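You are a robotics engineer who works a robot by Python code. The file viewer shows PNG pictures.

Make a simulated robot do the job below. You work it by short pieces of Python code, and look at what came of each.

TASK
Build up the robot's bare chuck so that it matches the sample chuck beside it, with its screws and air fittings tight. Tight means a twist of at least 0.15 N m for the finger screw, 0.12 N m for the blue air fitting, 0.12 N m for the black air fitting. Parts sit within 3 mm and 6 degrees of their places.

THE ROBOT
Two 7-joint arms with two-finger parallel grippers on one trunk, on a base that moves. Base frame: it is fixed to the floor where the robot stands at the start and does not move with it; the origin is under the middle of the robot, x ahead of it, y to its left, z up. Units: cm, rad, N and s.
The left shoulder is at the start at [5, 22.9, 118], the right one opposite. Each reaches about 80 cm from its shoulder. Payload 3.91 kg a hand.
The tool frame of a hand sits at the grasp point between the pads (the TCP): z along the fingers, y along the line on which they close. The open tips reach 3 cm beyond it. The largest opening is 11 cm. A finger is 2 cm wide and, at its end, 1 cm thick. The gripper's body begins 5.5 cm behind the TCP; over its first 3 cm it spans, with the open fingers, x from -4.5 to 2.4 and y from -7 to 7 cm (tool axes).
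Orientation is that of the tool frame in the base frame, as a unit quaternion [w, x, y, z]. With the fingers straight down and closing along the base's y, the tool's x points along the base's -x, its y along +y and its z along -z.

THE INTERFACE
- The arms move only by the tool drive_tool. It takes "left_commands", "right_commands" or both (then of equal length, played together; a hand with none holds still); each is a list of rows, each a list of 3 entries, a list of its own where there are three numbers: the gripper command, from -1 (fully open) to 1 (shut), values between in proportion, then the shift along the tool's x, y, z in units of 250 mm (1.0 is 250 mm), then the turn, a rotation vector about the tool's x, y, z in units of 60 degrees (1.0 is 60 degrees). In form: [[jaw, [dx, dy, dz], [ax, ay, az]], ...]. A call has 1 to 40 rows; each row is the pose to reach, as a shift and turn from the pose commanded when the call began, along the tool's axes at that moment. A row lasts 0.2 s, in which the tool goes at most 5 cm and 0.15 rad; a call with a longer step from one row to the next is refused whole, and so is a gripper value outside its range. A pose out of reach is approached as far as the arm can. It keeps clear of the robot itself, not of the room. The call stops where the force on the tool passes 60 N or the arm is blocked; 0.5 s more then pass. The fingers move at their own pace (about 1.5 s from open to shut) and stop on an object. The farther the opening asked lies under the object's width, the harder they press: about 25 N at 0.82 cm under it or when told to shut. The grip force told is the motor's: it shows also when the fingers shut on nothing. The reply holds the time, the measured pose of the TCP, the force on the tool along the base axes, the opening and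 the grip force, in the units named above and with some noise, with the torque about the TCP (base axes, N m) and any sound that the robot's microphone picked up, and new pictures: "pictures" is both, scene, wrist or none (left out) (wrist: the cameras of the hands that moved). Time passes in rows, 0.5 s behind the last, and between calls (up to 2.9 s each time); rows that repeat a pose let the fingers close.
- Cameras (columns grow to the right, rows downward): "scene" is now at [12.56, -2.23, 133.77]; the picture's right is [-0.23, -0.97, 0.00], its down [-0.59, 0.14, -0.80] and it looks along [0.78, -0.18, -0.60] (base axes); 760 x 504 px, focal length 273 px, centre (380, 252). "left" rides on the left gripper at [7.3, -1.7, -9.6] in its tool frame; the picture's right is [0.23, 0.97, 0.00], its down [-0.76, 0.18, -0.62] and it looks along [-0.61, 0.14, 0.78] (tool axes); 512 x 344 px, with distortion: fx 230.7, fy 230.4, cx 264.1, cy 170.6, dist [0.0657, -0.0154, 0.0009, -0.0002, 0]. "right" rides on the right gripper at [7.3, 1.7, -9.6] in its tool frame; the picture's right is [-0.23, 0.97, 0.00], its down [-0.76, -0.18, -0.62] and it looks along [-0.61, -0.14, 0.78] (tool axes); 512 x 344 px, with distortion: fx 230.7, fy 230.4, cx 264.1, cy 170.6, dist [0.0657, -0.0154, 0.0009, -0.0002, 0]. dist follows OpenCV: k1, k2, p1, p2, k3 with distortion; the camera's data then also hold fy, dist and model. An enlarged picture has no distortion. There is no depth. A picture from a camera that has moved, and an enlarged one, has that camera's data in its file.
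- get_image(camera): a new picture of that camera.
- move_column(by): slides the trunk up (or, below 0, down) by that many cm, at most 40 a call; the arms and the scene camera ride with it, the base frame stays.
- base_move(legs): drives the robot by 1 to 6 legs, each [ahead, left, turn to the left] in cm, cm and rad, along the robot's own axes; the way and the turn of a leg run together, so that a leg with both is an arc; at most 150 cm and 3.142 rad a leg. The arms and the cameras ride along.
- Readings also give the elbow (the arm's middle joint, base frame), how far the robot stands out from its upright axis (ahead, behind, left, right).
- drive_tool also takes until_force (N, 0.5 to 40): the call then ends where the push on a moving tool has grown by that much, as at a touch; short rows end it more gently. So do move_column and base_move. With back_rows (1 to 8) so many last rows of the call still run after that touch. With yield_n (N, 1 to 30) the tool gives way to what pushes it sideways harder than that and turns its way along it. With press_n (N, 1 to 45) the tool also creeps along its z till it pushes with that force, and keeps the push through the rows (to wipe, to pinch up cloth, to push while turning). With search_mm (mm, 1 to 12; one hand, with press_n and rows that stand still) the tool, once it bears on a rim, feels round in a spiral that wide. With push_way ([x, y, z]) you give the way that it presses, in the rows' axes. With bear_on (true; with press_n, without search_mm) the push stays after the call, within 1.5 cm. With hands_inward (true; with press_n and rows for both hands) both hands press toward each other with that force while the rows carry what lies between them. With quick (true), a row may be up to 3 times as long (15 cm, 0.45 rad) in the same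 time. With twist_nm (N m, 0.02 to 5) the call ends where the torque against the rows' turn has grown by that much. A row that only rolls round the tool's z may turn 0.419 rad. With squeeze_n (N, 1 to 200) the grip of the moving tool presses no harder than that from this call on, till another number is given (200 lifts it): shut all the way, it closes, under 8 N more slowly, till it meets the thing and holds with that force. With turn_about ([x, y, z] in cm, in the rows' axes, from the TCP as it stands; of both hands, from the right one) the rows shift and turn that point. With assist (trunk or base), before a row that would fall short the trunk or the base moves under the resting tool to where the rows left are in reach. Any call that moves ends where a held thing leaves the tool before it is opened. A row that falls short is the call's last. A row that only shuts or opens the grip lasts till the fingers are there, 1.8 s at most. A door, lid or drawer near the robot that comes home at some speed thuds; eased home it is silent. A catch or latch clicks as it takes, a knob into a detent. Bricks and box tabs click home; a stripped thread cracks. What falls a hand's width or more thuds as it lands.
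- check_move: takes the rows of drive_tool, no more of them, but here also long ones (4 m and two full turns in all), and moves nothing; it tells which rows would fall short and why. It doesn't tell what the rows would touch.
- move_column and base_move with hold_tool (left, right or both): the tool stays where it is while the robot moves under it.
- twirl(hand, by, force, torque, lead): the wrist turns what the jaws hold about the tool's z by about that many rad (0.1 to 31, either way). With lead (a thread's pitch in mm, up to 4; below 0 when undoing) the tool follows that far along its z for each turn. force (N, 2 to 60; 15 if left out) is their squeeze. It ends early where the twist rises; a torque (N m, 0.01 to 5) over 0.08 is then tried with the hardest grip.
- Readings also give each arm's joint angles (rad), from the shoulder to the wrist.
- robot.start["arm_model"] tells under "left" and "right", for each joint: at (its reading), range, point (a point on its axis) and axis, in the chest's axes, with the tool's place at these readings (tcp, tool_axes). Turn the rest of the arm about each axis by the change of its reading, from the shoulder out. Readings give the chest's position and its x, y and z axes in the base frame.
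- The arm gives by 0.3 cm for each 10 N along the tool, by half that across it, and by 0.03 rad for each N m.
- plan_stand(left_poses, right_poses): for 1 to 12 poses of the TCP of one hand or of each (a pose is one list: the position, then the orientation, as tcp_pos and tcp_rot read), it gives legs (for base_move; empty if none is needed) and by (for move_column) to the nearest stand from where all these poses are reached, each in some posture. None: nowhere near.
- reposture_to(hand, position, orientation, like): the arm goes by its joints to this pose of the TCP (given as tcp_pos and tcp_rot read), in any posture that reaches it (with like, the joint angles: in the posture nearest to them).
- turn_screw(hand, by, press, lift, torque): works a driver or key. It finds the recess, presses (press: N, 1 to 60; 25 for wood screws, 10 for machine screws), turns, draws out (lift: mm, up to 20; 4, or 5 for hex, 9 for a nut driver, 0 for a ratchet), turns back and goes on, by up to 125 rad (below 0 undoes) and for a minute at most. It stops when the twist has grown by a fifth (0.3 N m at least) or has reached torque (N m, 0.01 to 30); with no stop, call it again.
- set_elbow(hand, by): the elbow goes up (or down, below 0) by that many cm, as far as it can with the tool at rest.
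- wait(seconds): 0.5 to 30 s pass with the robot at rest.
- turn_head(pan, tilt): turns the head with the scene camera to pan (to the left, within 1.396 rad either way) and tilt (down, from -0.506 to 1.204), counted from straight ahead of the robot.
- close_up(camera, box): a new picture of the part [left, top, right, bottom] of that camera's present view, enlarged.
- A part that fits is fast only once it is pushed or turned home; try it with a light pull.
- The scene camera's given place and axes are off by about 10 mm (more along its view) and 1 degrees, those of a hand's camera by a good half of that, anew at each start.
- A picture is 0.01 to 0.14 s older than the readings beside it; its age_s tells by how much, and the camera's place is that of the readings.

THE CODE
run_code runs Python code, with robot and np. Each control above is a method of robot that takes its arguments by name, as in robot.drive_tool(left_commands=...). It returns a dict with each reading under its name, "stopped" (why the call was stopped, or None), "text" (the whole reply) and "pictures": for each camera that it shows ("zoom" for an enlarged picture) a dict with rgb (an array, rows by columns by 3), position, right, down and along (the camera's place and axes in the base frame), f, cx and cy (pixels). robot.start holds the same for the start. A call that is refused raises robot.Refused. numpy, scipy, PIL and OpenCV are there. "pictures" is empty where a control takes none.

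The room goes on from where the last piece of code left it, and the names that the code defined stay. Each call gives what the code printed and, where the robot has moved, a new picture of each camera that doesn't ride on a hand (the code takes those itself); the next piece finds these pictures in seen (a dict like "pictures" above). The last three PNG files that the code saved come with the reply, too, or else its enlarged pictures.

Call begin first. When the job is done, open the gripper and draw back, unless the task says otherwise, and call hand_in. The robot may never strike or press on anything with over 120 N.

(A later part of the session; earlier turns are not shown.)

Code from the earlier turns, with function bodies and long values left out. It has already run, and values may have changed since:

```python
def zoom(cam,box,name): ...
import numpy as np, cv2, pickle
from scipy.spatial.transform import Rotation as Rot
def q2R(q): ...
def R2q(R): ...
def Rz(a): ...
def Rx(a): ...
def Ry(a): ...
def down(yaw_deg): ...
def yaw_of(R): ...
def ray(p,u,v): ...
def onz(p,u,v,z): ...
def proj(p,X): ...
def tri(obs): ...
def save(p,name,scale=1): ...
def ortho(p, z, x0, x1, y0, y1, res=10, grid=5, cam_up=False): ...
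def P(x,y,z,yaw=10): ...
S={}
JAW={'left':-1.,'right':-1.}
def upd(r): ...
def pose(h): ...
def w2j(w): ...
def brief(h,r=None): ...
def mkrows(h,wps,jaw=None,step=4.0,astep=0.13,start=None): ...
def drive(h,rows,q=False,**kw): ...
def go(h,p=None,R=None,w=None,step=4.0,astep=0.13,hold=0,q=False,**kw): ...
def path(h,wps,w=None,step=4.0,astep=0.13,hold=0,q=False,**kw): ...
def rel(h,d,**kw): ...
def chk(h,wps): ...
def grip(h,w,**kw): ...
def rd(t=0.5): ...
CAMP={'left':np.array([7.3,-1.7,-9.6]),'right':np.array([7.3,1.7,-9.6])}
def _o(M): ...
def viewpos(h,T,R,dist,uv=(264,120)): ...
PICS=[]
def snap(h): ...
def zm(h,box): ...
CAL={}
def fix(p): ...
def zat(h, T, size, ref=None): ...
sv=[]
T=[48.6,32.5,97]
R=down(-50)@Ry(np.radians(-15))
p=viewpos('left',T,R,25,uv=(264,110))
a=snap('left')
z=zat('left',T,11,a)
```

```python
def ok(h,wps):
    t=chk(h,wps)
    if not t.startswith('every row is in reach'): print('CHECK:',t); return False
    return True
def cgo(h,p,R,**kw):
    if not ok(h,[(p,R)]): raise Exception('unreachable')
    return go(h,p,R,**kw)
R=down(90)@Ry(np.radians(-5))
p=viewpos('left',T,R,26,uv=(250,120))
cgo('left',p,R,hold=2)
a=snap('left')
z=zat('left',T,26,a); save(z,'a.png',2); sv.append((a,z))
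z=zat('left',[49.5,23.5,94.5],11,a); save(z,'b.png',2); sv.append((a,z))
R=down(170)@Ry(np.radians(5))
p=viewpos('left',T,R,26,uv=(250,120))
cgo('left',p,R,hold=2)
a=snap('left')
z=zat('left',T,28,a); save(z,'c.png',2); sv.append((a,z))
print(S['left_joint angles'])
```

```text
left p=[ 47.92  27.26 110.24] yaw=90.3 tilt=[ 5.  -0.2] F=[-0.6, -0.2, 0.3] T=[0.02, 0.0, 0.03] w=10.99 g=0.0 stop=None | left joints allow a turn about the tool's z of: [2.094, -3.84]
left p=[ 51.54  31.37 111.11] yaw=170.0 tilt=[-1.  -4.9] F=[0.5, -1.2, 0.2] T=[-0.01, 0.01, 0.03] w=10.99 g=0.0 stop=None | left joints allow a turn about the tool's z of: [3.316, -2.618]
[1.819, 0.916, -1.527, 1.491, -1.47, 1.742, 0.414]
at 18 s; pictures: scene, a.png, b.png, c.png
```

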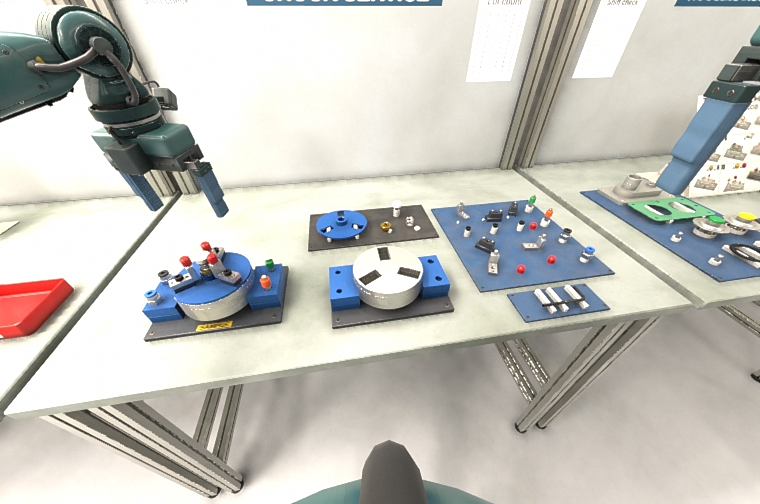

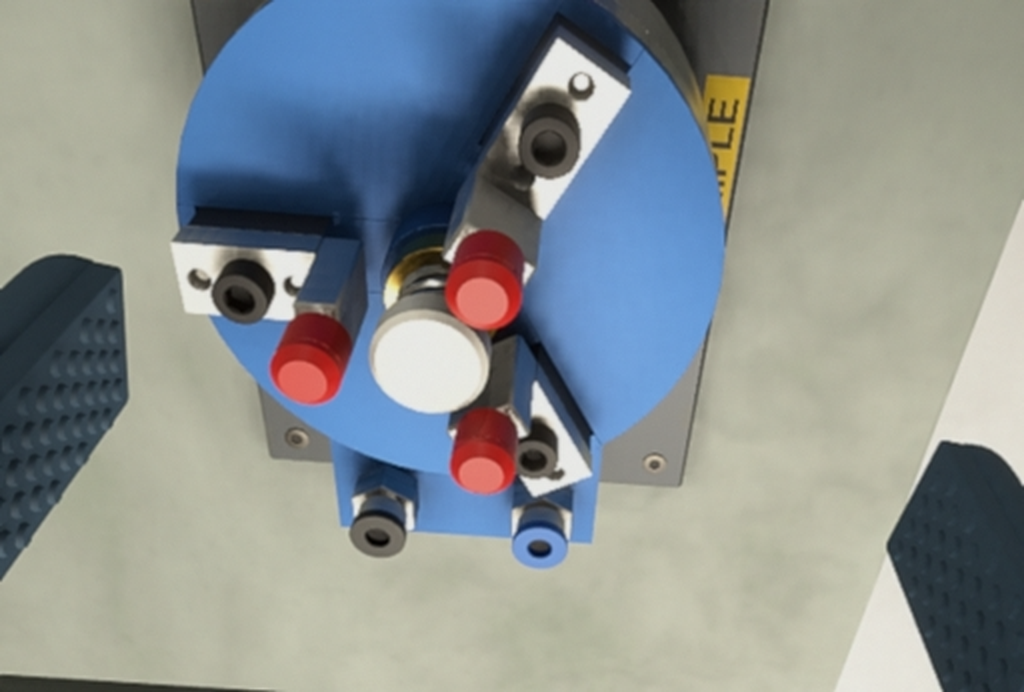

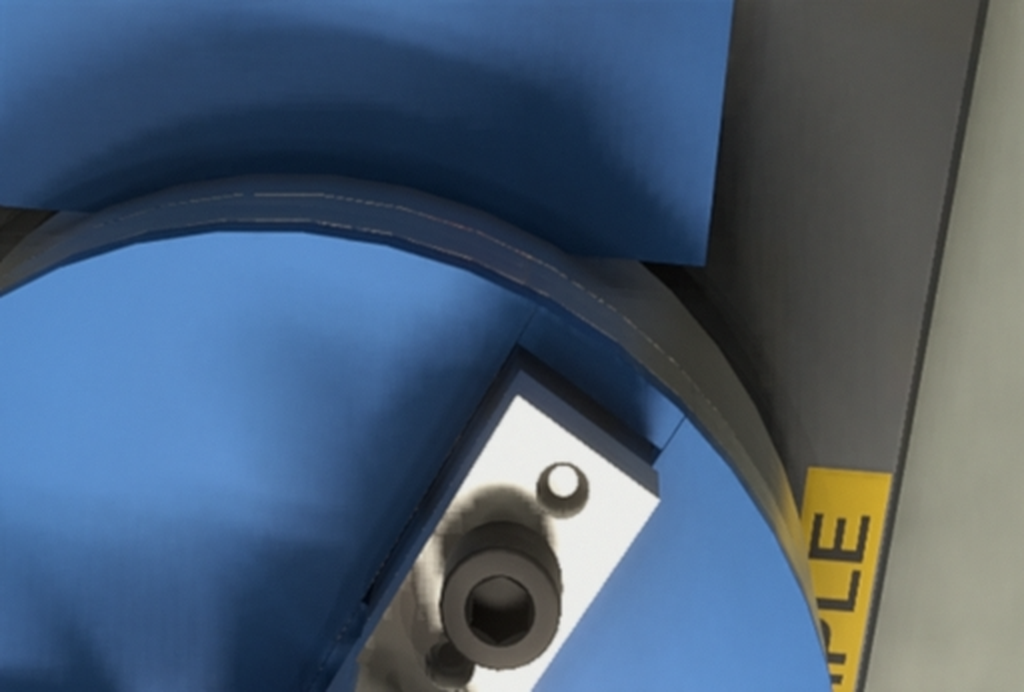

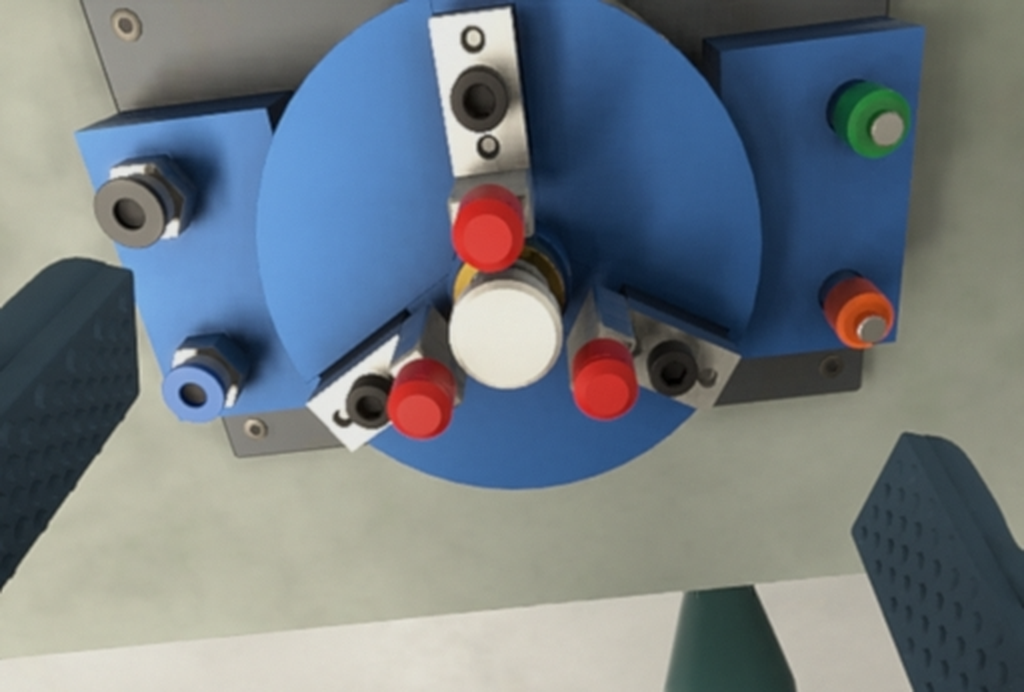

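```python
from scipy.optimize import least_squares
def s2(u,v,s=2): return ((u+.5)/s-.5,(v+.5)/s-.5)
OB=[]
def add(i,s,**kw):
    for k,(u,v) in kw.items(): OB.append((k,i)+s2(u,v,s))
add(1,1,PIN=(209,208),BF=(403,182),KF=(373,273),S1=(402,107),S2=(344,302),S3=(27,242),S4=(48,16))
add(4,2,PIN=(421,441),RC=(318,395),RB=(533,443),RA=(402,547),BF=(863,310),KF=(764,467),S1=(938,39))
add(6,2,PIN=(411,382),RC=(261,252),RB=(586,323),RA=(376,563),BF=(972,367),KF=(904,642),S1=(950,207))
add(8,2,PIN=(443,435),RC=(312,433),RB=(515,371),RA=(479,558),BF=(855,110),KF=(896,335),S2=(906,381),S3=(296,546),S4=(92,174))
add(11,2,PIN=(428,362),RA=(302,380),RC=(483,298),RB=(483,473),BF=(540,547),KF=(378,537),S1=(654,463),S2=(297,437))
add(14,2,PIN=(504,336),RA=(488,240),RB=(418,413),RC=(605,392),BF=(194,395),KF=(130,213),S1=(255,428),S2=(126,24),S4=(832,366))
def bundle(OB,hands,verbose=True,fixed={}):
    names=sorted({o[0] for o in OB}-set(fixed))
    ids=sorted({o[1] for o in OB})
    X0={n:tri([(PICS[i],u,v) for k,i,u,v in OB if k==n])[0] for n in names}
    def unpack(x):
        for j,h in enumerate(hands): CAL[h]=(x[6*j:6*j+3].copy(),x[6*j+3:6*j+6].copy())
        for i in ids: fix(PICS[i])
        X=dict(zip(names,x[6*len(hands):].reshape(-1,3))); X.update(fixed); return X
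    def res(x):
        X=unpack(x);out=[]
        for k,i,u,v in OB:
            p=PICS[i];zz=(X[k]-p['position'])@p['along']
            out+=list((proj(p,X[k])[0]-[u,v])*zz/p['f']*10)
        return np.array(out)
    x0=np.concatenate([np.concatenate(CAL.get(h,(np.zeros(3),np.zeros(3)))) for h in hands]+[X0[n] for n in names])
    s=least_squares(res,x0,loss='soft_l1',f_scale=0.3)
    X=unpack(s.x);e=res(s.x).reshape(-1,2)
    for p in PICS: fix(p)
    cov=np.linalg.pinv(s.jac.T@s.jac)*np.mean(e**2)
    print('rms mm',np.sqrt(np.mean(e**2)))
    for j,h in enumerate(hands): print(h,np.degrees(CAL[h][0]),CAL[h][1],'sd',np.degrees(np.sqrt(np.diag(cov))[6*j:6*j+3]),np.sqrt(np.diag(cov))[6*j+3:6*j+6])
    if verbose:
        for n in names: print(n,X[n])
        for i in ids: print(i,e[[o[1]==i for o in OB]].mean(0),np.abs(e[[o[1]==i for o in OB]]).max())
    return X,e
XS,e=bundle(OB,['left'])
```

```text
rms mm 0.5249425077959363
left [-0.248 -0.396  0.274] [ 0.848  0.153 -0.801] sd [0.198 0.18  0.238] [0.075 0.118 0.318]
BF [45.402 41.743 94.444]
KF [50.908 42.58  94.444]
PIN [49.773 31.857 99.773]
RA [ 52.4    32.25  100.785]
RB [ 48.073  33.932 100.694]
RC [ 48.821  29.326 100.7  ]
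S1 [41.09  41.954 88.088]
S2 [54.972 44.088 88.098]
S3 [58.231 21.958 88.825]
S4 [44.624 19.744 88.395]
1 [-0.337 -1.092] 1.5402738096147628
4 [ 0.06  -0.235] 0.6527256209920295
6 [-0.186  0.075] 0.5263061276555746
8 [0.615 0.064] 1.6184268435223528
11 [-0.124  0.567] 1.2892253414071515
14 [ 0.178 -0.022] 0.7007289127499259
at 18 s; pictures: none, as the robot has not moved
```

```python
for i in range(4):
    r=rd(); print(r['left_tcp_pos'],r['left_tcp_rot'])
    p=robot.get_image(camera='left')['pictures']['left']
    print('   ',p['position'].tolist(),p['right'].tolist(),p['along'].tolist(),p['dist'].tolist())
    p=robot.close_up(camera='left',box=[200,60,328,146])['pictures']['zoom']
    print('   ',p['position'].tolist(),p['right'].tolist(),p['along'].tolist(),p['f'],p['cx'],p['cy'],p['rgb'].shape)
for p in PICS:
    pt,Rt=p['tcp'];n=p['nom']
    print(p['id'],Rt.T@(n['position']-pt),Rt.T@n['along'],Rt.T@n['right'],p['f'],p['cx'],p['cy'],p['rgb'].shape)
```

```text
[51.53, 31.35, 111.1] [0.005, 0.995, -0.088, 0.042]
    [58.06, 31.88, 121.12] [0.0498, -0.9985, 0.0207] [-0.5558, -0.0449, -0.8302] [0.0657, -0.0154, 0.0009, -0.0002, 0.0]
    [58.06, 31.88, 121.12] [0.0498, -0.9985, 0.0207] [-0.5558, -0.0449, -0.8302] 928.2 256.2 442.0 (346, 512, 3)
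[51.53, 31.35, 111.1] [0.005, 0.995, -0.088, 0.042]
    [58.06, 31.88, 121.12] [0.0495, -0.9986, 0.0207] [-0.5558, -0.0448, -0.8302] [0.0657, -0.0154, 0.0009, -0.0002, 0.0]
    [58.06, 31.88, 121.12] [0.0495, -0.9986, 0.0207] [-0.5558, -0.0448, -0.8302] 928.2 256.2 442.0 (346, 512, 3)
[51.53, 31.35, 111.1] [0.005, 0.995, -0.088, 0.042]
    [58.06, 31.88, 121.12] [0.0495, -0.9986, 0.0207] [-0.5558, -0.0447, -0.8302] [0.0657, -0.0154, 0.0009, -0.0002, 0.0]
    [58.06, 31.88, 121.12] [0.0495, -0.9986, 0.0207] [-0.5558, -0.0447, -0.8302] 928.2 256.2 442.0 (346, 512, 3)
[51.53, 31.34, 111.1] [0.005, 0.995, -0.088, 0.042]
    [58.06, 31.88, 121.12] [0.0494, -0.9986, 0.0207] [-0.5558, -0.0447, -0.8302] [0.0657, -0.0154, 0.0009, -0.0002, 0.0]
    [58.06, 31.88, 121.12] [0.0494, -0.9986, 0.0207] [-0.5558, -0.0447, -0.8302] 928.2 256.2 442.0 (346, 512, 3)
0 [ 7.284 -1.573 -9.563] [-0.609  0.143  0.78 ] [ 0.226  0.974 -0.002] 230.7 264.1 170.6 (344, 512, 3)
1 [ 7.284 -1.573 -9.563] [-0.609  0.143  0.78 ] [ 0.226  0.974 -0.002] 506.8 259.3 279.5 (346, 512, 3)
2 [ 7.24  -1.671 -9.719] [-0.607  0.14   0.783] [ 0.225  0.974 -0.   ] 230.7 264.1 170.6 (344, 512, 3)
3 [ 7.24  -1.671 -9.719] [-0.607  0.14   0.783] [ 0.225  0.974 -0.   ] 966.4 250.0 522.8 (346, 512, 3)
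4 [ 7.24  -1.671 -9.719] [-0.607  0.14   0.783] [ 0.225  0.974 -0.   ] 449.5 254.1 325.4 (346, 512, 3)
5 [ 7.297 -1.634 -9.535] [-0.607  0.141  0.782] [0.227 0.974 0.001] 230.7 264.1 170.6 (344, 512, 3)
6 [ 7.297 -1.634 -9.535] [-0.607  0.141  0.782] [0.227 0.974 0.001] 705.6 302.4 327.2 (346, 512, 3)
7 [ 7.553 -1.704 -9.516] [-0.607  0.142  0.782] [0.229 0.973 0.002] 230.7 264.1 170.6 (344, 512, 3)
8 [ 7.553 -1.704 -9.516] [-0.607  0.142  0.782] [0.229 0.973 0.002] 507.0 284.4 282.8 (346, 512, 3)
9 [ 7.553 -1.704 -9.516] [-0.607  0.142  0.782] [0.229 0.973 0.002] 1088.1 319.3 412.2 (346, 512, 3)
10 [ 7.33  -1.573 -9.524] [-0.607  0.142  0.782] [0.228 0.974 0.   ] 230.7 264.1 170.6 (344, 512, 3)
11 [ 7.33  -1.573 -9.524] [-0.607  0.142  0.782] [0.228 0.974 0.   ] 503.0 288.4 282.9 (346, 512, 3)
12 [ 7.33  -1.573 -9.524] [-0.607  0.142  0.782] [0.228 0.974 0.   ] 980.9 277.1 712.1 (346, 512, 3)
13 [ 7.133 -1.805 -9.463] [-0.607  0.14   0.782] [0.226 0.974 0.002] 230.7 264.1 170.6 (344, 512, 3)
14 [ 7.133 -1.805 -9.463] [-0.607  0.14   0.782] [0.226 0.974 0.002] 472.4 280.3 274.9 (346, 512, 3)
at 20 s; pictures: scene, 057_zoom.png, 060_zoom.png, 063_zoom.png
```

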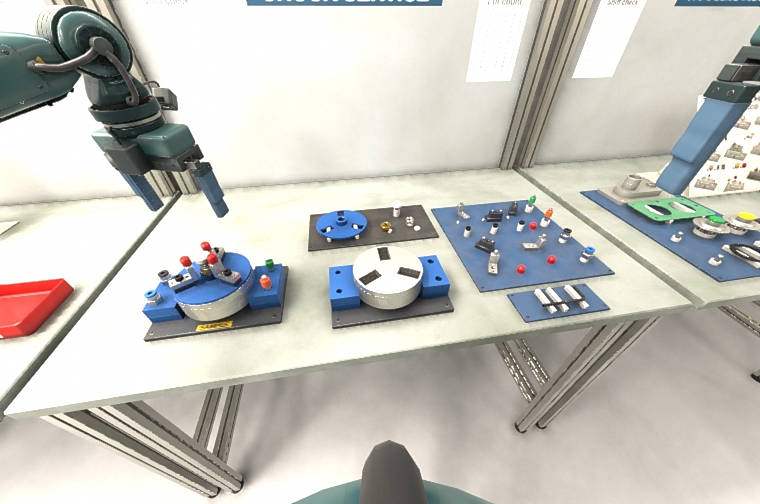

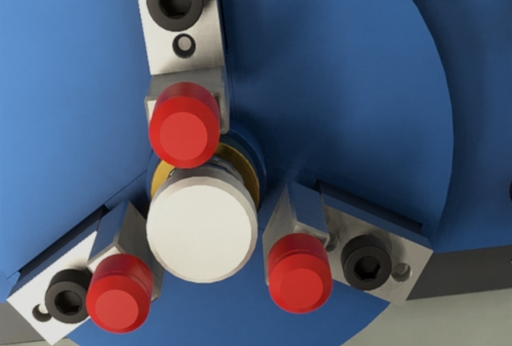

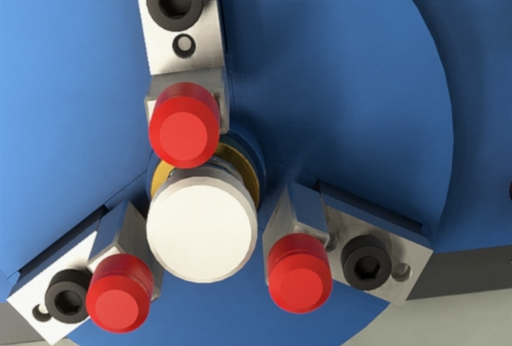

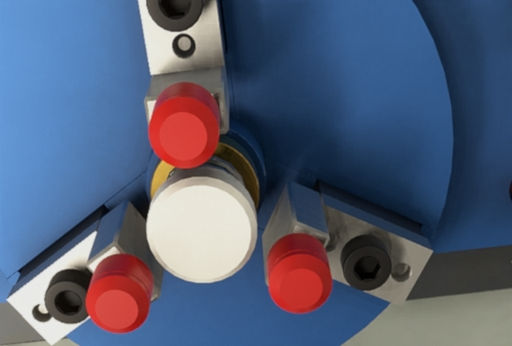

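```python
for p in PICS:
    if p['f']<240:
        pt,Rt=p['tcp'];n=p['nom']
        print(p['id'],pt,n['position']-(pt+Rt@CAMP['left']))
old=[p['nom']['position'].copy() for p in PICS]
for p in PICS:
    pt,Rt=p['tcp'];n=p['nom']
    M=_o(np.stack([n['right'],n['down'],n['along']],1))
    p['nom']['position']=pt+Rt@CAMP['left']
X2,e=bundle(OB,['left'])
for p,o in zip(PICS,old): p['nom']['position']=o
```

```text
0 [ 49.04  32.25 110.21] [-0.02   0.126 -0.041]
2 [ 45.84  32.08 107.84] [0.021 0.034 0.13 ]
5 [ 51.58  33.76 108.89] [-0.041  0.06  -0.057]
7 [ 47.5   35.03 109.04] [-0.243  0.091 -0.061]
10 [ 47.92  27.26 110.24] [-0.126 -0.024 -0.079]
13 [ 51.54  31.37 111.11] [-0.134  0.13  -0.151]
rms mm 0.43925544394729044
left [-0.25  -0.463  0.623] [ 0.637 -0.195  1.153] sd [0.176 0.161 0.231] [0.062 0.112 0.302]
BF [45.879 40.822 95.028]
KF [50.89  41.58  95.001]
PIN [49.802 31.801 99.822]
RA [ 52.203  32.179 100.73 ]
RB [ 48.248  33.745 100.689]
RC [ 48.904  29.55  100.64 ]
S1 [41.943 41.021 89.295]
S2 [54.635 42.943 89.238]
S3 [57.674 22.586 89.497]
S4 [45.067 20.74  89.556]
1 [0.106 0.449] 1.2261942385845872
4 [0.027 0.275] 0.6571285727475045
6 [-0.429 -0.036] 0.788594201591265
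8 [ 0.15  -0.702] 1.7362007177146412
11 [-0.131  0.046] 0.6667388341272487
14 [ 0.231 -0.016] 0.7632987559232818
at 20 s; pictures: none, as the robot has not moved
```

```python
def dd(h):
    p=robot.get_image(camera=h)['pictures'][h]; pt,Rt=pose(h)
    return p['position']-(pt+Rt@CAMP[h]),p
p0,Rr=pose('left')
log=[]
for d in [(0,0,0),(0.1,0,0),(0.1,0,0),(0.3,0,0),(1,0,0),(-1.5,0,0),(0,0,1),(0,0,4),(0,-4,0),(0,-4,0),(0,8,0),(0,0,-5)]:
    pp=pose('left')[0]
    rel('left',d,q=True,hold=1); p1=pose('left')[0]; e1=dd('left')[0]
    rd(1.0); e2,pp2=dd('left')
    print(d,p1-pp,pose('left')[0]-pp,e1,e2,S['chest position'])
```

```text
(0, 0, 0) [0. 0. 0.] [0. 0. 0.] [-0.135 -0.024 -0.158] [-0.135 -0.024 -0.158] [-0.09, 0.07, 117.19]
(0.1, 0, 0) [ 0.25 -0.02 -0.22] [ 0.25 -0.03 -0.23] [-0.315  0.026  0.032] [-0.315  0.026  0.022] [-0.09, 0.07, 117.19]
(0.1, 0, 0) [-0.03  0.05  0.11] [-0.04  0.04  0.1 ] [-0.215 -0.064 -0.008] [-0.205 -0.054 -0.008] [-0.09, 0.07, 117.19]
(0.3, 0, 0) [0.38 0.1  0.04] [0.4  0.1  0.05] [-0.286 -0.13  -0.018] [-0.295 -0.144 -0.028] [-0.09, 0.07, 117.19]
(1, 0, 0) [ 0.96 -0.04 -0.04] [ 0.93 -0.03 -0.03] [-0.016  0.03   0.002] [-0.025  0.006  0.012] [-0.09, 0.07, 117.19]
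(-1.5, 0, 0) [-1.52 -0.15  0.03] [-1.53 -0.15  0.02] [-0.295 -0.096 -0.011] [-0.295 -0.094 -0.008] [-0.09, 0.07, 117.19]
(0, 0, 1) [-0.15  0.05  1.12] [-0.14  0.08  1.07] [-0.086  0.068 -0.051] [-0.045 -0.094 -0.088] [-0.09, 0.07, 117.19]
(0, 0, 4) [-0.08 -0.03  3.78] [ 0.06 -0.09  3.73] [-0.125  0.266 -0.008] [-0.245  0.166  0.032] [0.01, 0.0, 117.24]
(0, -4, 0) [-0.13 -3.93 -0.02] [-0.12 -3.96 -0.01] [-0.115 -0.024 -0.008] [-0.105 -0.024 -0.008] [0.01, 0.0, 117.24]
(0, -4, 0) [ 0.03 -3.96 -0.07] [ 0.03 -3.96 -0.06] [-0.025  0.046 -0.028] [-0.015  0.056 -0.028] [0.01, 0.0, 117.24]
(0, 8, 0) [0.16 7.95 0.1 ] [0.16 7.97 0.1 ] [-0.176 -0.01  -0.058] [-0.185 -0.034 -0.048] [0.01, 0.0, 117.24]
(0, 0, -5) [ 0.03  0.01 -4.85] [ 0.05  0.04 -4.84] [-0.205  0.076 -0.138] [-0.215  0.076 -0.138] [0.01, 0.0, 117.19]
at 40 s; pictures: scene
```

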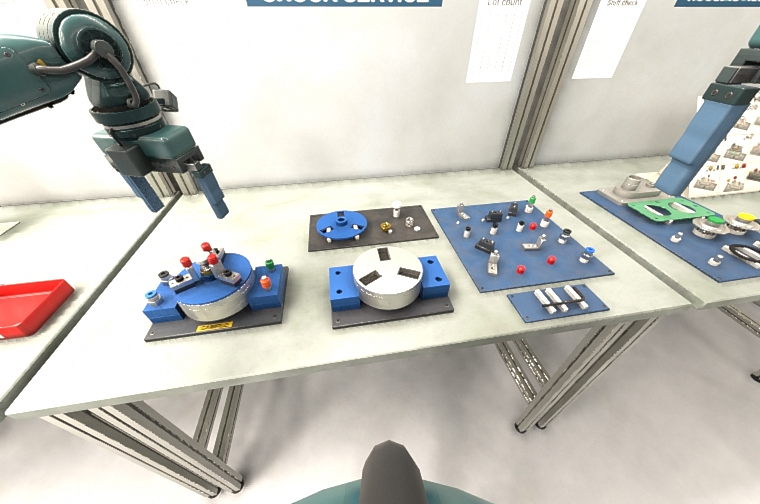

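```python
lib4=r'''
CMD={}; NAV={}
def meas(h): return np.array(S[h+'_tcp_pos'],float), q2R(S[h+'_tcp_rot'])
def resync(h): CMD[h]=meas(h); NAV[h]=1
def pose(h): return CMD[h][0].copy(),CMD[h][1].copy()
GMIN=0.08
def filt(h):
    p,R=CMD[h];pm,Rm=meas(h);NAV[h]+=1;g=max(1/NAV[h],GMIN)
    CMD[h]=(p+g*(pm-p), R@Rot.from_rotvec(g*Rot.from_matrix(R.T@Rm).as_rotvec()).as_matrix())
STD=('clock','left_','right_','trunk travel','robot x','stands out','chest ','head pan')
def extra(r): return [l for l in r['text'].split('\n') if l.strip() and not l.startswith(STD)]
def brief(h,r=None):
    p,R=meas(h)
    tilt=Rot.from_matrix(R@down(yaw_of(R)).T).as_rotvec()
    s=f"{h} p={p} cmd={CMD[h][0].round(2)} yaw={yaw_of(R):.1f} tilt={np.degrees(tilt[:2]).round(1)} F={S[h+'_ft_force']} T={S[h+'_wrist_torque']} w={S[h+'_grip_width']} g={S[h+'_grip_force']} stop={S.get('stopped')}"
    if r is not None:
        ex=[l for l in extra(r) if 'joints allow a turn' not in l]
        if ex: s+=' | '+' ; '.join(ex)
    print(s)
def drive(h,rows,q=False,free=True,**kw):
    p0,Rs=CMD[h]
    r=upd(robot.drive_tool(**{h+'_commands':rows},**kw)); JAW[h]=rows[-1][0]
    ex=' '.join(l for l in extra(r) if 'joints allow a turn' not in l)
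    special=any(k in kw for k in('press_n','yield_n','search_mm','turn_about','assist'))
    if r['stopped'] or 'out of reach' in ex or special:
        resync(h)
    else:
        d=np.array(rows[-1][1])*25; a=np.array(rows[-1][2])*np.pi/3
        CMD[h]=(p0+Rs@d,Rs@Rot.from_rotvec(a).as_matrix())
        err=np.linalg.norm(meas(h)[0]-CMD[h][0])
        if free and np.linalg.norm(S[h+'_ft_force'])<4 and (np.linalg.norm(d)>0.05 or np.linalg.norm(a)>0.01):
            if err>0.45: print('  big tracking error',meas(h)[0]-CMD[h][0]); resync(h)
            else: filt(h)
    if not q or r['stopped'] or ex: brief(h,r)
    return r
def ok(h,wps):
    t=chk(h,wps)
    if not t.startswith('every row is in reach'): print('CHECK:',t); return False
    return True
def cgo(h,p,R,**kw):
    if not ok(h,[(p,R)]): raise Exception('unreachable')
    return go(h,p,R,**kw)
'''
open('lib.py','a').write(lib4); exec(lib4)
resync('left');resync('right')
R=down(200)@Ry(np.radians(-30))
cgo('left',[52,20,116],R)
a=snap('left'); save(a,'a.png',2)
```

```text
left p=[ 51.84  19.94 116.07] cmd=[ 51.92  19.97 116.04] yaw=-160.1 tilt=[-10.   28.4] F=[0.0, -0.1, 0.5] T=[0.02, 0.0, 0.01] w=10.99 g=0.1 stop=None
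at 42 s; pictures: scene, a.png
```

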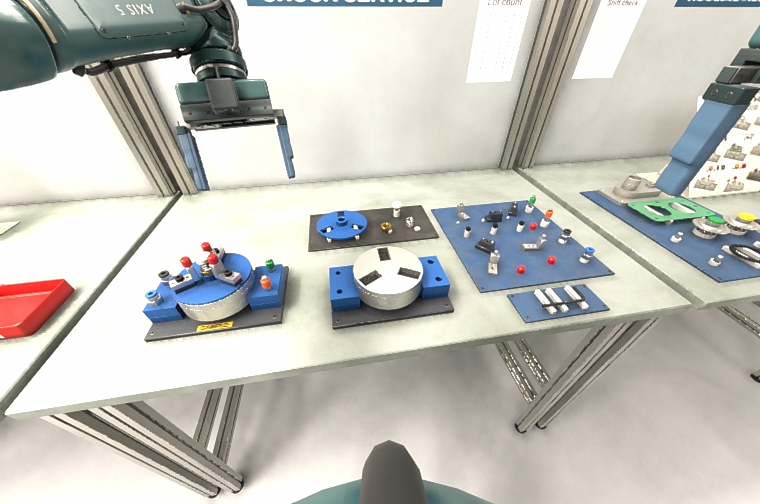

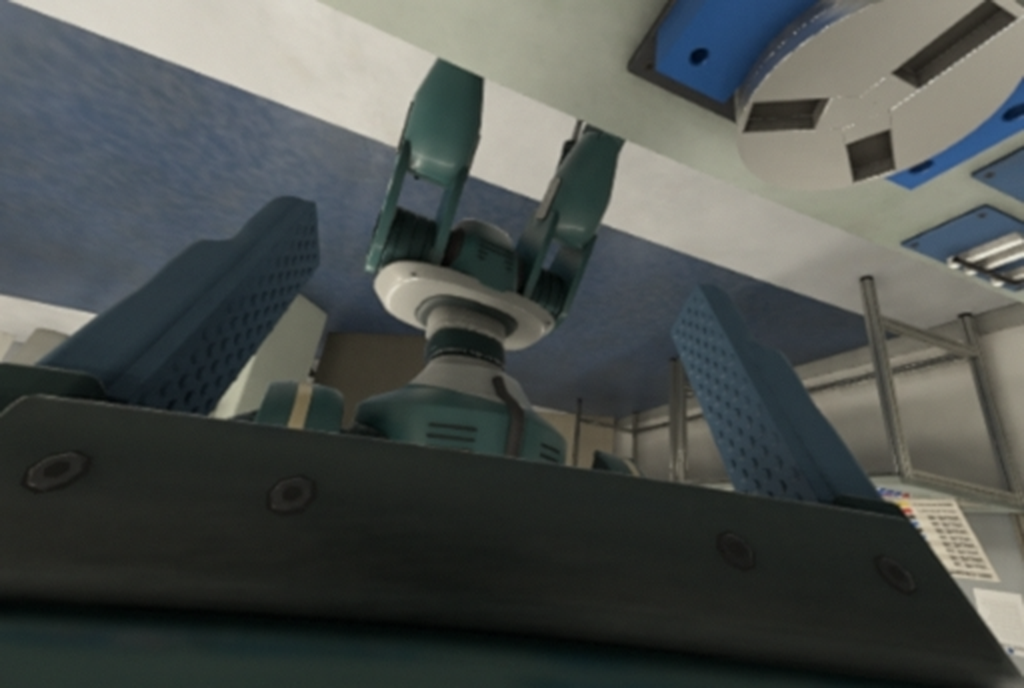

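```python
cgo('left',[45,22,118],down(150))
r=upd(robot.base_move(legs=[[8,-15,0.0],[0,0,0.152]]))
print(extra(r),S['robot x, y, heading'],S['chest position'],S['stands out'])
r=upd(robot.base_move(legs=[[10,0,0.0]],until_force=15))
print(extra(r),r['stopped'],S['robot x, y, heading'],S['chest position'],S['stands out'])
resync('left');resync('right');brief('left');brief('right')
```

```text
left p=[ 45.01  21.93 117.91] cmd=[ 45.    21.98 117.97] yaw=150.0 tilt=[-0.2 -0.3] F=[-0.2, 0.0, 0.2] T=[-0.01, -0.05, 0.0] w=10.99 g=0.1 stop=None
[] [7.95, -15.09, 0.155] [7.95, -15.01, 117.32] [54.6, 29.5, 49.4, 55.7]
[] None [17.9, -13.22, 0.148] [17.92, -13.34, 117.27] [54.7, 29.5, 49.4, 55.6]
left p=[ 58.94  15.09 117.91] cmd=[ 58.94  15.09 117.91] yaw=158.9 tilt=[-0.  -0.2] F=[-0.2, -0.7, -0.6] T=[-0.02, 0.0, -0.03] w=10.99 g=0.0 stop=None
right p=[ 58.15 -39.85 122.39] cmd=[ 58.15 -39.85 122.39] yaw=8.8 tilt=[-0.   0.1] F=[-0.2, -0.1, -0.1] T=[0.01, 0.01, -0.01] w=10.99 g=0.0 stop=None
at 50 s; pictures: scene
```

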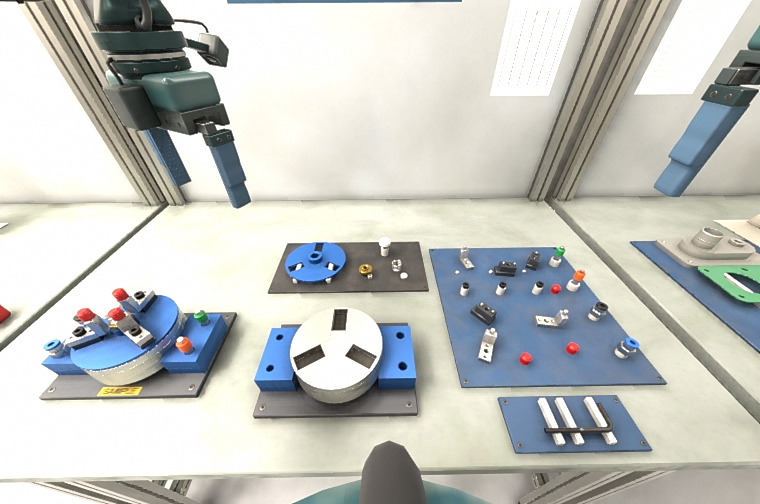

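```python
sc=snap('scene')
save(ortho(sc,89.5,35,95,-58,25,res=13,grid=5),'a.png')
z=zm('scene',[425,240,670,402]); save(z,'b.png',1.5)
for nm,p in [('green',(82,-44,93)),('finger far',(80,-23.5,91)),('pin',(79.5,-4,94)),('cover',(74,10,92)),('chuck',(53,-1,96)),('chuck hi',(53,-1,110)),('Lhole',(55,9,95)),('key',(48,-36,91))]:
    for yw in (0,-90,-180):
        print(nm,yw,chk('right',[((58,-30,115),down(yw/2)),(p,down(yw))])[:230])
```

```text
green 0 right hand would fall short: row 7 (row 7: joint 1, 2 at its end (1 is at the shoulder); short by 2.2 cm and 0.0 rad; another posture of the arm reaches the last pose; with assist the robot looks for a place from which the rows ar
green -90 right hand would fall short: row 9 (row 9: joint 1, 2 at its end (1 is at the shoulder); short by 2.2 cm and 0.052 rad; another posture of the arm reaches the last pose; with assist the robot looks for a place from which the rows 
green -180 right hand would fall short: row 12 (row 12: joint 1, 7 at its end (1 is at the shoulder); short by 3.1 cm and 2.985 rad; another posture of the arm reaches the last pose; with assist the robot looks for a place from which the row
finger far 0 right hand would fall short: row 6, 7 (row 6: joint 1, 2 at its end (1 is at the shoulder); short by 4.4 cm and 0.0 rad; another posture of the arm reaches the last pose; with assist the robot looks for a place from which the rows
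finger far -90 right hand would fall short: row 8, 9 (row 8: joint 1, 2 at its end (1 is at the shoulder); short by 4.1 cm and 0.105 rad; another posture of the arm reaches the last pose; with assist the robot looks for a place from which the ro
finger far -180 right hand would fall short: row 11, 12 (row 11: joint 1, 2 at its end (1 is at the shoulder); short by 5.4 cm and 0.262 rad; another posture of the arm reaches the last pose; with assist the robot looks for a place from which the
pin 0 right hand would fall short: row 5, 6, 7 (row 5: joint 1, 2 at its end (1 is at the shoulder); short by 8.1 cm and 0.0 rad; no clear posture reaches the last pose from here; it does with the base 10.0 cm ahead and 0.0 to the left;
pin -90 right hand would fall short: row 7, 8, 9 (row 7: joint 1, 2 at its end (1 is at the shoulder); short by 8.1 cm and 0.175 rad; no clear posture reaches the last pose from here; it does with the base 10.0 cm ahead and 0.0 to the lef
pin -180 right hand would fall short: row 9, 10, 11, 12 (row 9: joint 1, 2 at its end (1 is at the shoulder); short by 3.9 cm and 0.157 rad; no clear posture reaches the last pose from here; it does with the base 10.0 cm ahead and 0.0 to t
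cover 0 right hand would fall short: row 5, 6, 7, 8, 9 (row 5: joint 1, 2 at its end (1 is at the shoulder); short by 6.5 cm and 0.0 rad; no clear posture reaches the last pose from here; it does with the base 7.1 cm ahead and 7.1 to the 
cover -90 right hand would fall short: row 7, 8, 9, 10, 11 (row 7: joint 1, 2 at its end (1 is at the shoulder); short by 6.5 cm and 0.105 rad; no clear posture reaches the last pose from here; it does with the base 7.1 cm ahead and 7.1 to 
cover -180 right hand would fall short: row 9, 10, 11, 12, 13 (row 9: joint 1, 2 at its end (1 is at the shoulder); short by 6.3 cm and 0.192 rad; no clear posture reaches the last pose from here; it does with the base 7.1 cm ahead and 7.1 t
chuck 0 right hand would fall short: row 5, 6, 7 (row 5: joint 1, 2 at its end (1 is at the shoulder); short by 5.1 cm and 0.0 rad; another posture of the arm reaches the last pose; with assist the robot looks for a place from which the r
chuck -90 right hand would fall short: row 7, 8, 9 (row 7: joint 1, 2 at its end (1 is at the shoulder); short by 5.2 cm and 0.122 rad; another posture of the arm reaches the last pose; with assist the robot looks for a place from which the
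chuck -180 right hand would fall short: row 9, 10, 11, 12 (row 9: joint 1, 2 at its end (1 is at the shoulder); short by 1.5 cm and 0.052 rad; another posture of the arm reaches the last pose; with assist the robot looks for a place from whi
chuck hi 0 right hand would fall short: row 4, 5, 6 (row 4: joint 1, 2 at its end (1 is at the shoulder); short by 1.5 cm and 0.0 rad; another posture of the arm reaches the last pose; with assist the robot looks for a place from which the r
chuck hi -90 right hand would fall short: row 6, 7, 8 (row 6: joint 2 at its end (1 is at the shoulder); short by 1.7 cm and 0.052 rad; another posture of the arm reaches the last pose; with assist the robot looks for a place from which the ro
chuck hi -180 right hand would fall short: row 9, 10, 11, 12 (row 9: joint 1, 2 at its end (1 is at the shoulder); short by 1.4 cm and 0.052 rad; another posture of the arm reaches the last pose; with assist the robot looks for a place from whi
Lhole 0 right hand would fall short: row 5, 6, 7, 8 (row 5: joint 1, 2 at its end (1 is at the shoulder); short by 7.2 cm and 0.0 rad; the last pose is in reach with the trunk moved by 5.0 cm; with assist the robot looks for a place from 
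Lhole -90 right hand would fall short: row 7, 8, 9, 10 (row 7: joint 1, 2 at its end (1 is at the shoulder); short by 7.2 cm and 0.14 rad; the last pose is in reach with the trunk moved by 5.0 cm; with assist the robot looks for a place fro
Lhole -180 right hand would fall short: row 9, 10, 11, 12 (row 9: joint 1, 2 at its end (1 is at the shoulder); short by 6.9 cm and 0.262 rad; the last pose is in reach with the trunk moved by 5.0 cm; with assist the robot looks for a place 
key 0 every row is in reach
key -90 every row is in reach
key -180 right hand would fall short: row 12 (row 12: joint 2, 4, 7 at its end (1 is at the shoulder); short by 1.2 cm and 1.745 rad; another posture of the arm reaches the last pose; with assist the robot looks for a place from which the
at 50 s; pictures: scene, a.png, b.png
```

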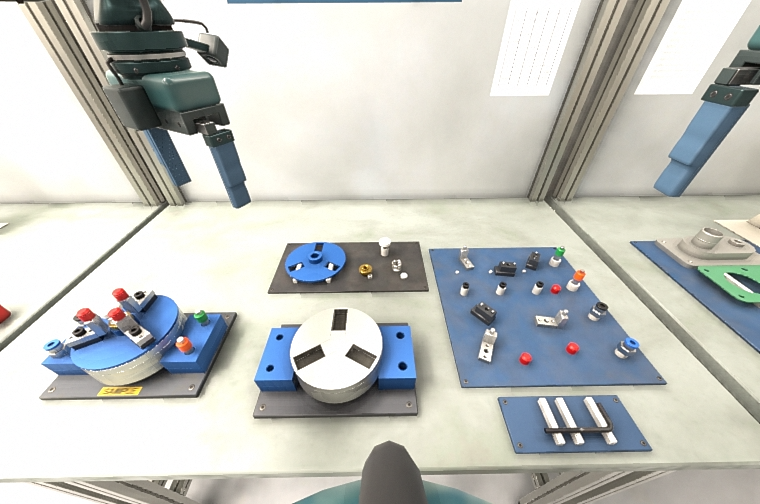

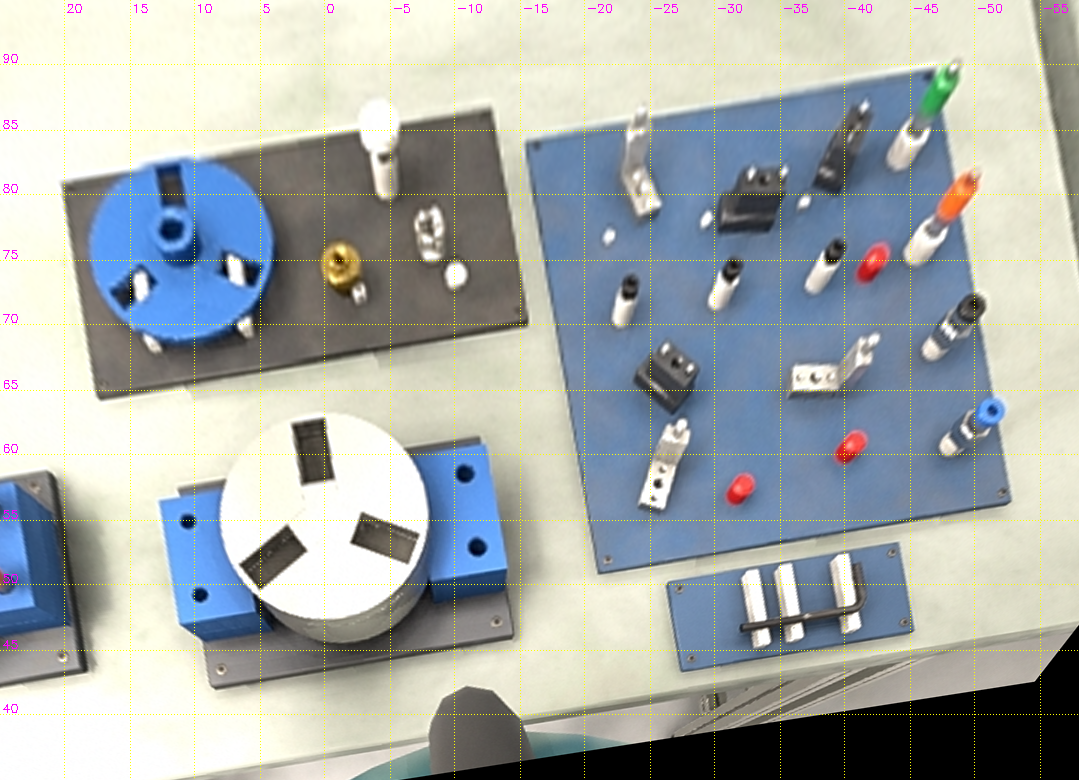

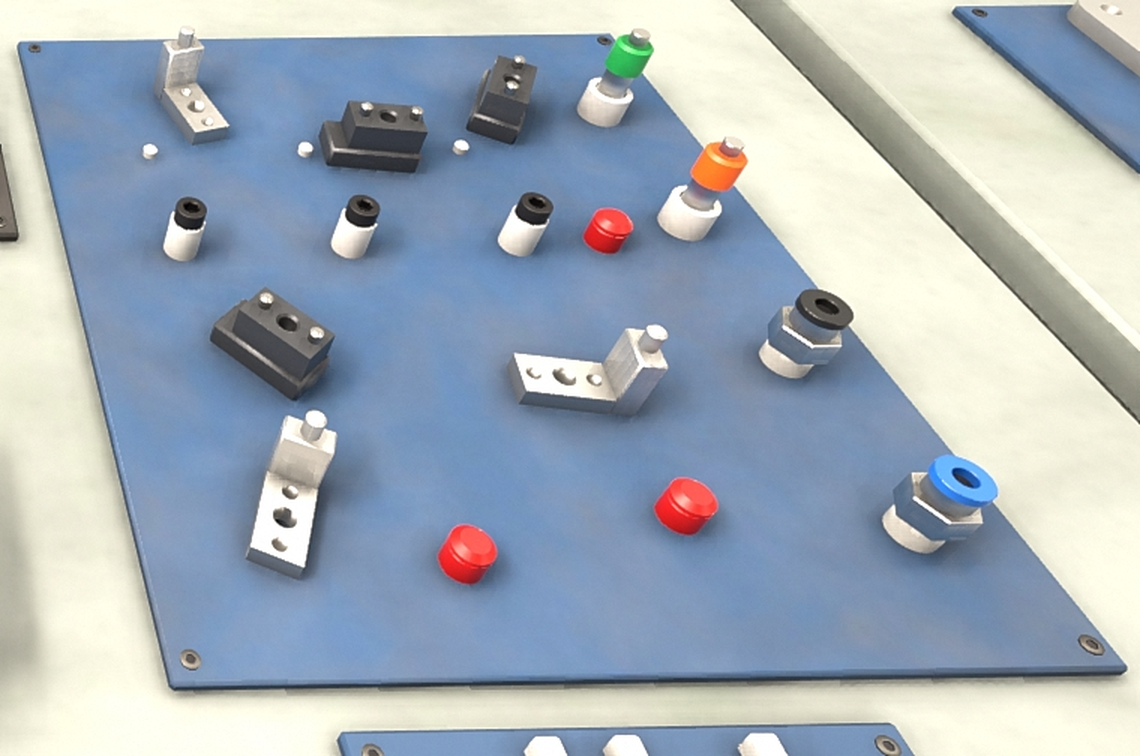

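```python
print(S['left_joint angles'],S['right_joint angles'])
r=upd(robot.reposture_to(hand='right',position=[60,-38,118],orientation=R2q(down(-20)),like=[1.7,0.7,-1.4,1.4,-1.3,1.7,-2.2]))
resync('right'); brief('right',r); print(S['right_joint angles'],S['right_elbow'],S['chest position'])
```

```text
[2.361, 0.728, -2.042, 1.646, -1.004, 1.628, 0.274] [-0.288, 2.138, 0.768, 1.84, -0.92, 1.78, -2.503]
right p=[ 60.08 -38.05 118.02] cmd=[ 60.08 -38.05 118.02] yaw=-19.8 tilt=[ 0.1 -0. ] F=[0.4, -1.0, -0.4] T=[-0.02, 0.0, 0.01] w=10.99 g=0.1 stop=None
[2.169, 1.119, -1.646, 1.88, -1.164, 1.925, -1.819] [42.97, -60.07, 125.94] [17.74, -13.38, 117.33]
at 55 s; pictures: scene
```

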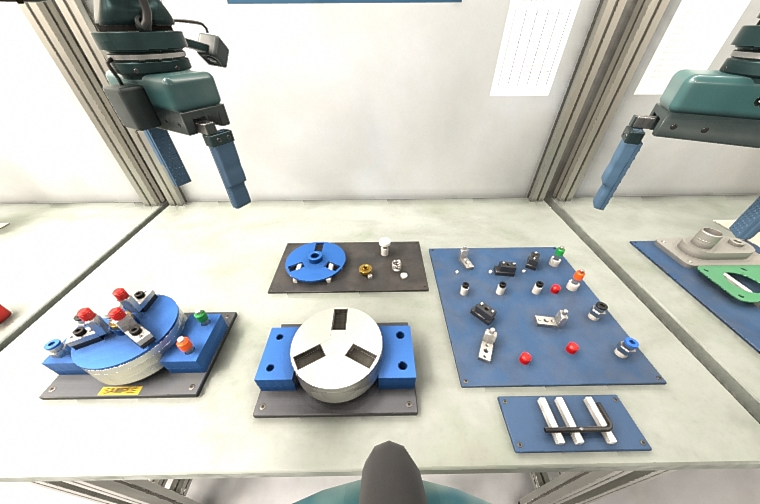

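```python
for nm,p in [('green',(82,-44,93)),('finger far',(80,-23.5,91)),('pin',(79.5,-4,94)),('cover',(74,10,92)),('chuck',(53,-1,96)),('chuck hi',(53,-1,110)),('Lhole',(55,9,95)),('key',(48,-36,91))]:
    for yw in (10,-90,-180):
        print(nm,yw,chk('right',[((58,-30,115),down(yw/2-10)),(p,down(yw))])[:230])
for nm,p in [('pin',(79.5,-4,94)),('spring',(75,-8,91)),('cover',(74,10,92)),('chuck',(53,-1,96)),('Rhole',(57,-10,95))]:
    for yw in (30,100,190):
        print('L',nm,yw,chk('left',[(p,down(yw))])[:230])
```

```text
green 10 every row is in reach
green -90 every row is in reach
green -180 every row is in reach
finger far 10 every row is in reach
finger far -90 every row is in reach
finger far -180 every row is in reach
pin 10 right hand would fall short: row 7 (row 7: the arm is stretched; short by 1.0 cm and 0.0 rad; no clear posture reaches the last pose from here; it does with the base 10.0 cm ahead and 0.0 to the left; it does with the tool turned 
pin -90 right hand would fall short: row 8 (row 8: the arm is stretched; short by 0.8 cm and 0.017 rad; no clear posture reaches the last pose from here; it does with the base 10.0 cm ahead and 0.0 to the left; it does with the tool turne
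pin -180 right hand would fall short: row 10 (row 10: the arm is stretched; short by 1.0 cm and 0.035 rad; no clear posture reaches the last pose from here; it does with the base 10.0 cm ahead and 0.0 to the left; it does with the tool tur
cover 10 right hand would fall short: row 9 (row 9: joint 2 at its end (1 is at the shoulder); short by 6.3 cm and 0.035 rad; no clear posture reaches the last pose from here; it does with the base 7.1 cm ahead and 7.1 to the left; with as
cover -90 right hand would fall short: row 10 (row 10: joint 2 at its end (1 is at the shoulder); short by 6.4 cm and 0.087 rad; no clear posture reaches the last pose from here; it does with the base 7.1 cm ahead and 7.1 to the left; with 
cover -180 right hand would fall short: row 12 (row 12: joint 2 at its end (1 is at the shoulder); short by 6.4 cm and 0.192 rad; no clear posture reaches the last pose from here; it does with the base 7.1 cm ahead and 7.1 to the left; with 
chuck 10 every row is in reach
chuck -90 every row is in reach
chuck -180 every row is in reach
chuck hi 10 every row is in reach
chuck hi -90 every row is in reach
chuck hi -180 every row is in reach
Lhole 10 right hand would fall short: row 8 (row 8: the arm would meet the other arm; short by 4.3 cm and 0.017 rad; the last pose is in reach with the trunk moved by 5.0 cm; with assist the robot looks for a place from which the rows are 
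Lhole -90 right hand would fall short: row 9 (row 9: the arm would meet the other arm; short by 4.0 cm and 0.052 rad; the last pose is in reach with the trunk moved by 5.0 cm; with assist the robot looks for a place from which the rows are 
Lhole -180 right hand would fall short: row 11 (row 11: the arm would meet the other arm; short by 4.3 cm and 0.14 rad; the last pose is in reach with the trunk moved by 5.0 cm; with assist the robot looks for a place from which the rows are
key 10 every row is in reach
key -90 every row is in reach
key -180 every row is in reach
L pin 30 left hand would fall short: row 8 (row 8: joint 4 at its end (1 is at the shoulder); short by 0.9 cm and 0.052 rad; no clear posture reaches the last pose from here; it does with the base 10.0 cm ahead and 0.0 to the left; it does
L pin 100 left hand would fall short: row 5 (row 5: joint 4 at its end (1 is at the shoulder); short by 1.0 cm and 0.017 rad; no clear posture reaches the last pose from here; it does with the base 10.0 cm ahead and 0.0 to the left; it does
L pin 190 left hand would fall short: row 5 (row 5: the arm is stretched; short by 1.1 cm and 0.017 rad; no clear posture reaches the last pose from here; it does with the base 10.0 cm ahead and 0.0 to the left; it does with the tool turned
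L spring 30 every row is in reach
L spring 100 every row is in reach
L spring 190 every row is in reach
L cover 30 every row is in reach
L cover 100 every row is in reach
L cover 190 every row is in reach
L chuck 30 every row is in reach
L chuck 100 every row is in reach
L chuck 190 every row is in reach
L Rhole 30 every row is in reach
L Rhole 100 every row is in reach
L Rhole 190 every row is in reach
at 55 s; pictures: scene
```

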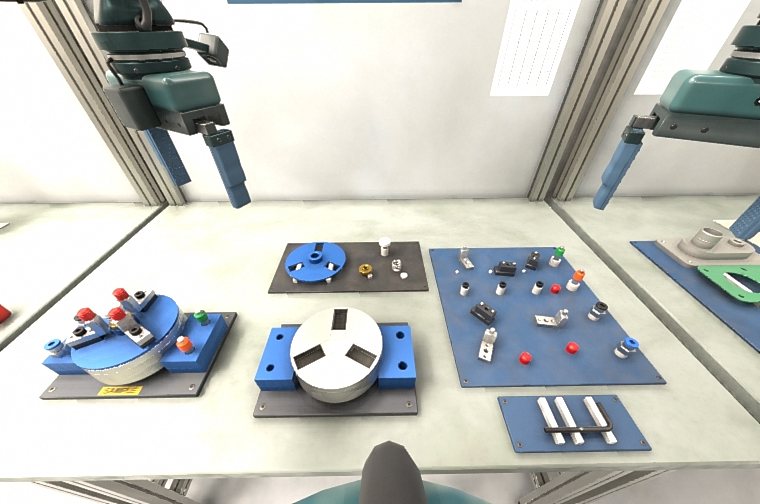

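```python
r=upd(robot.base_move(legs=[[3,0,0.0]],until_force=15))
print(extra(r),r['stopped'],S['robot x, y, heading'],S['chest position'],S['stands out'])
resync('left');resync('right')
cgo('left',[56,30,120],down(140))
def look(h,T,yaw,tilt,dist,uv=(264,120),q=True):
    R=down(yaw)@Ry(np.radians(tilt))
    p=viewpos(h,T,R,dist,uv)
    cgo(h,p,R,hold=2,q=q)
    return snap(h)
a=look('right',[52.5,-1,94],-10,15,25,q=False); save(a,'a.png',2)
z=zat('right',[52.5,-1,94],17,a); save(z,'b.png',2)
print(a['id'],z['id'])
```

```text
[] None [21.06, -13.01, 0.153] [20.71, -13.0, 117.32] [54.5, 29.5, 49.5, 56.3]
left p=[ 55.94  30.2  120.12] cmd=[ 55.97  30.1  120.06] yaw=139.7 tilt=[0.1 0.1] F=[-0.3, 1.3, 0.0] T=[-0.01, -0.01, 0.0] w=10.99 g=0.1 stop=None
right p=[ 52.8   -0.19 107.03] cmd=[ 52.71  -0.2  107.16] yaw=-10.1 tilt=[ 2.7 14.8] F=[0.6, -0.1, -0.2] T=[0.0, 0.01, 0.0] w=10.99 g=0.0 stop=None
18 19
at 60 s; pictures: scene, a.png, b.png
```

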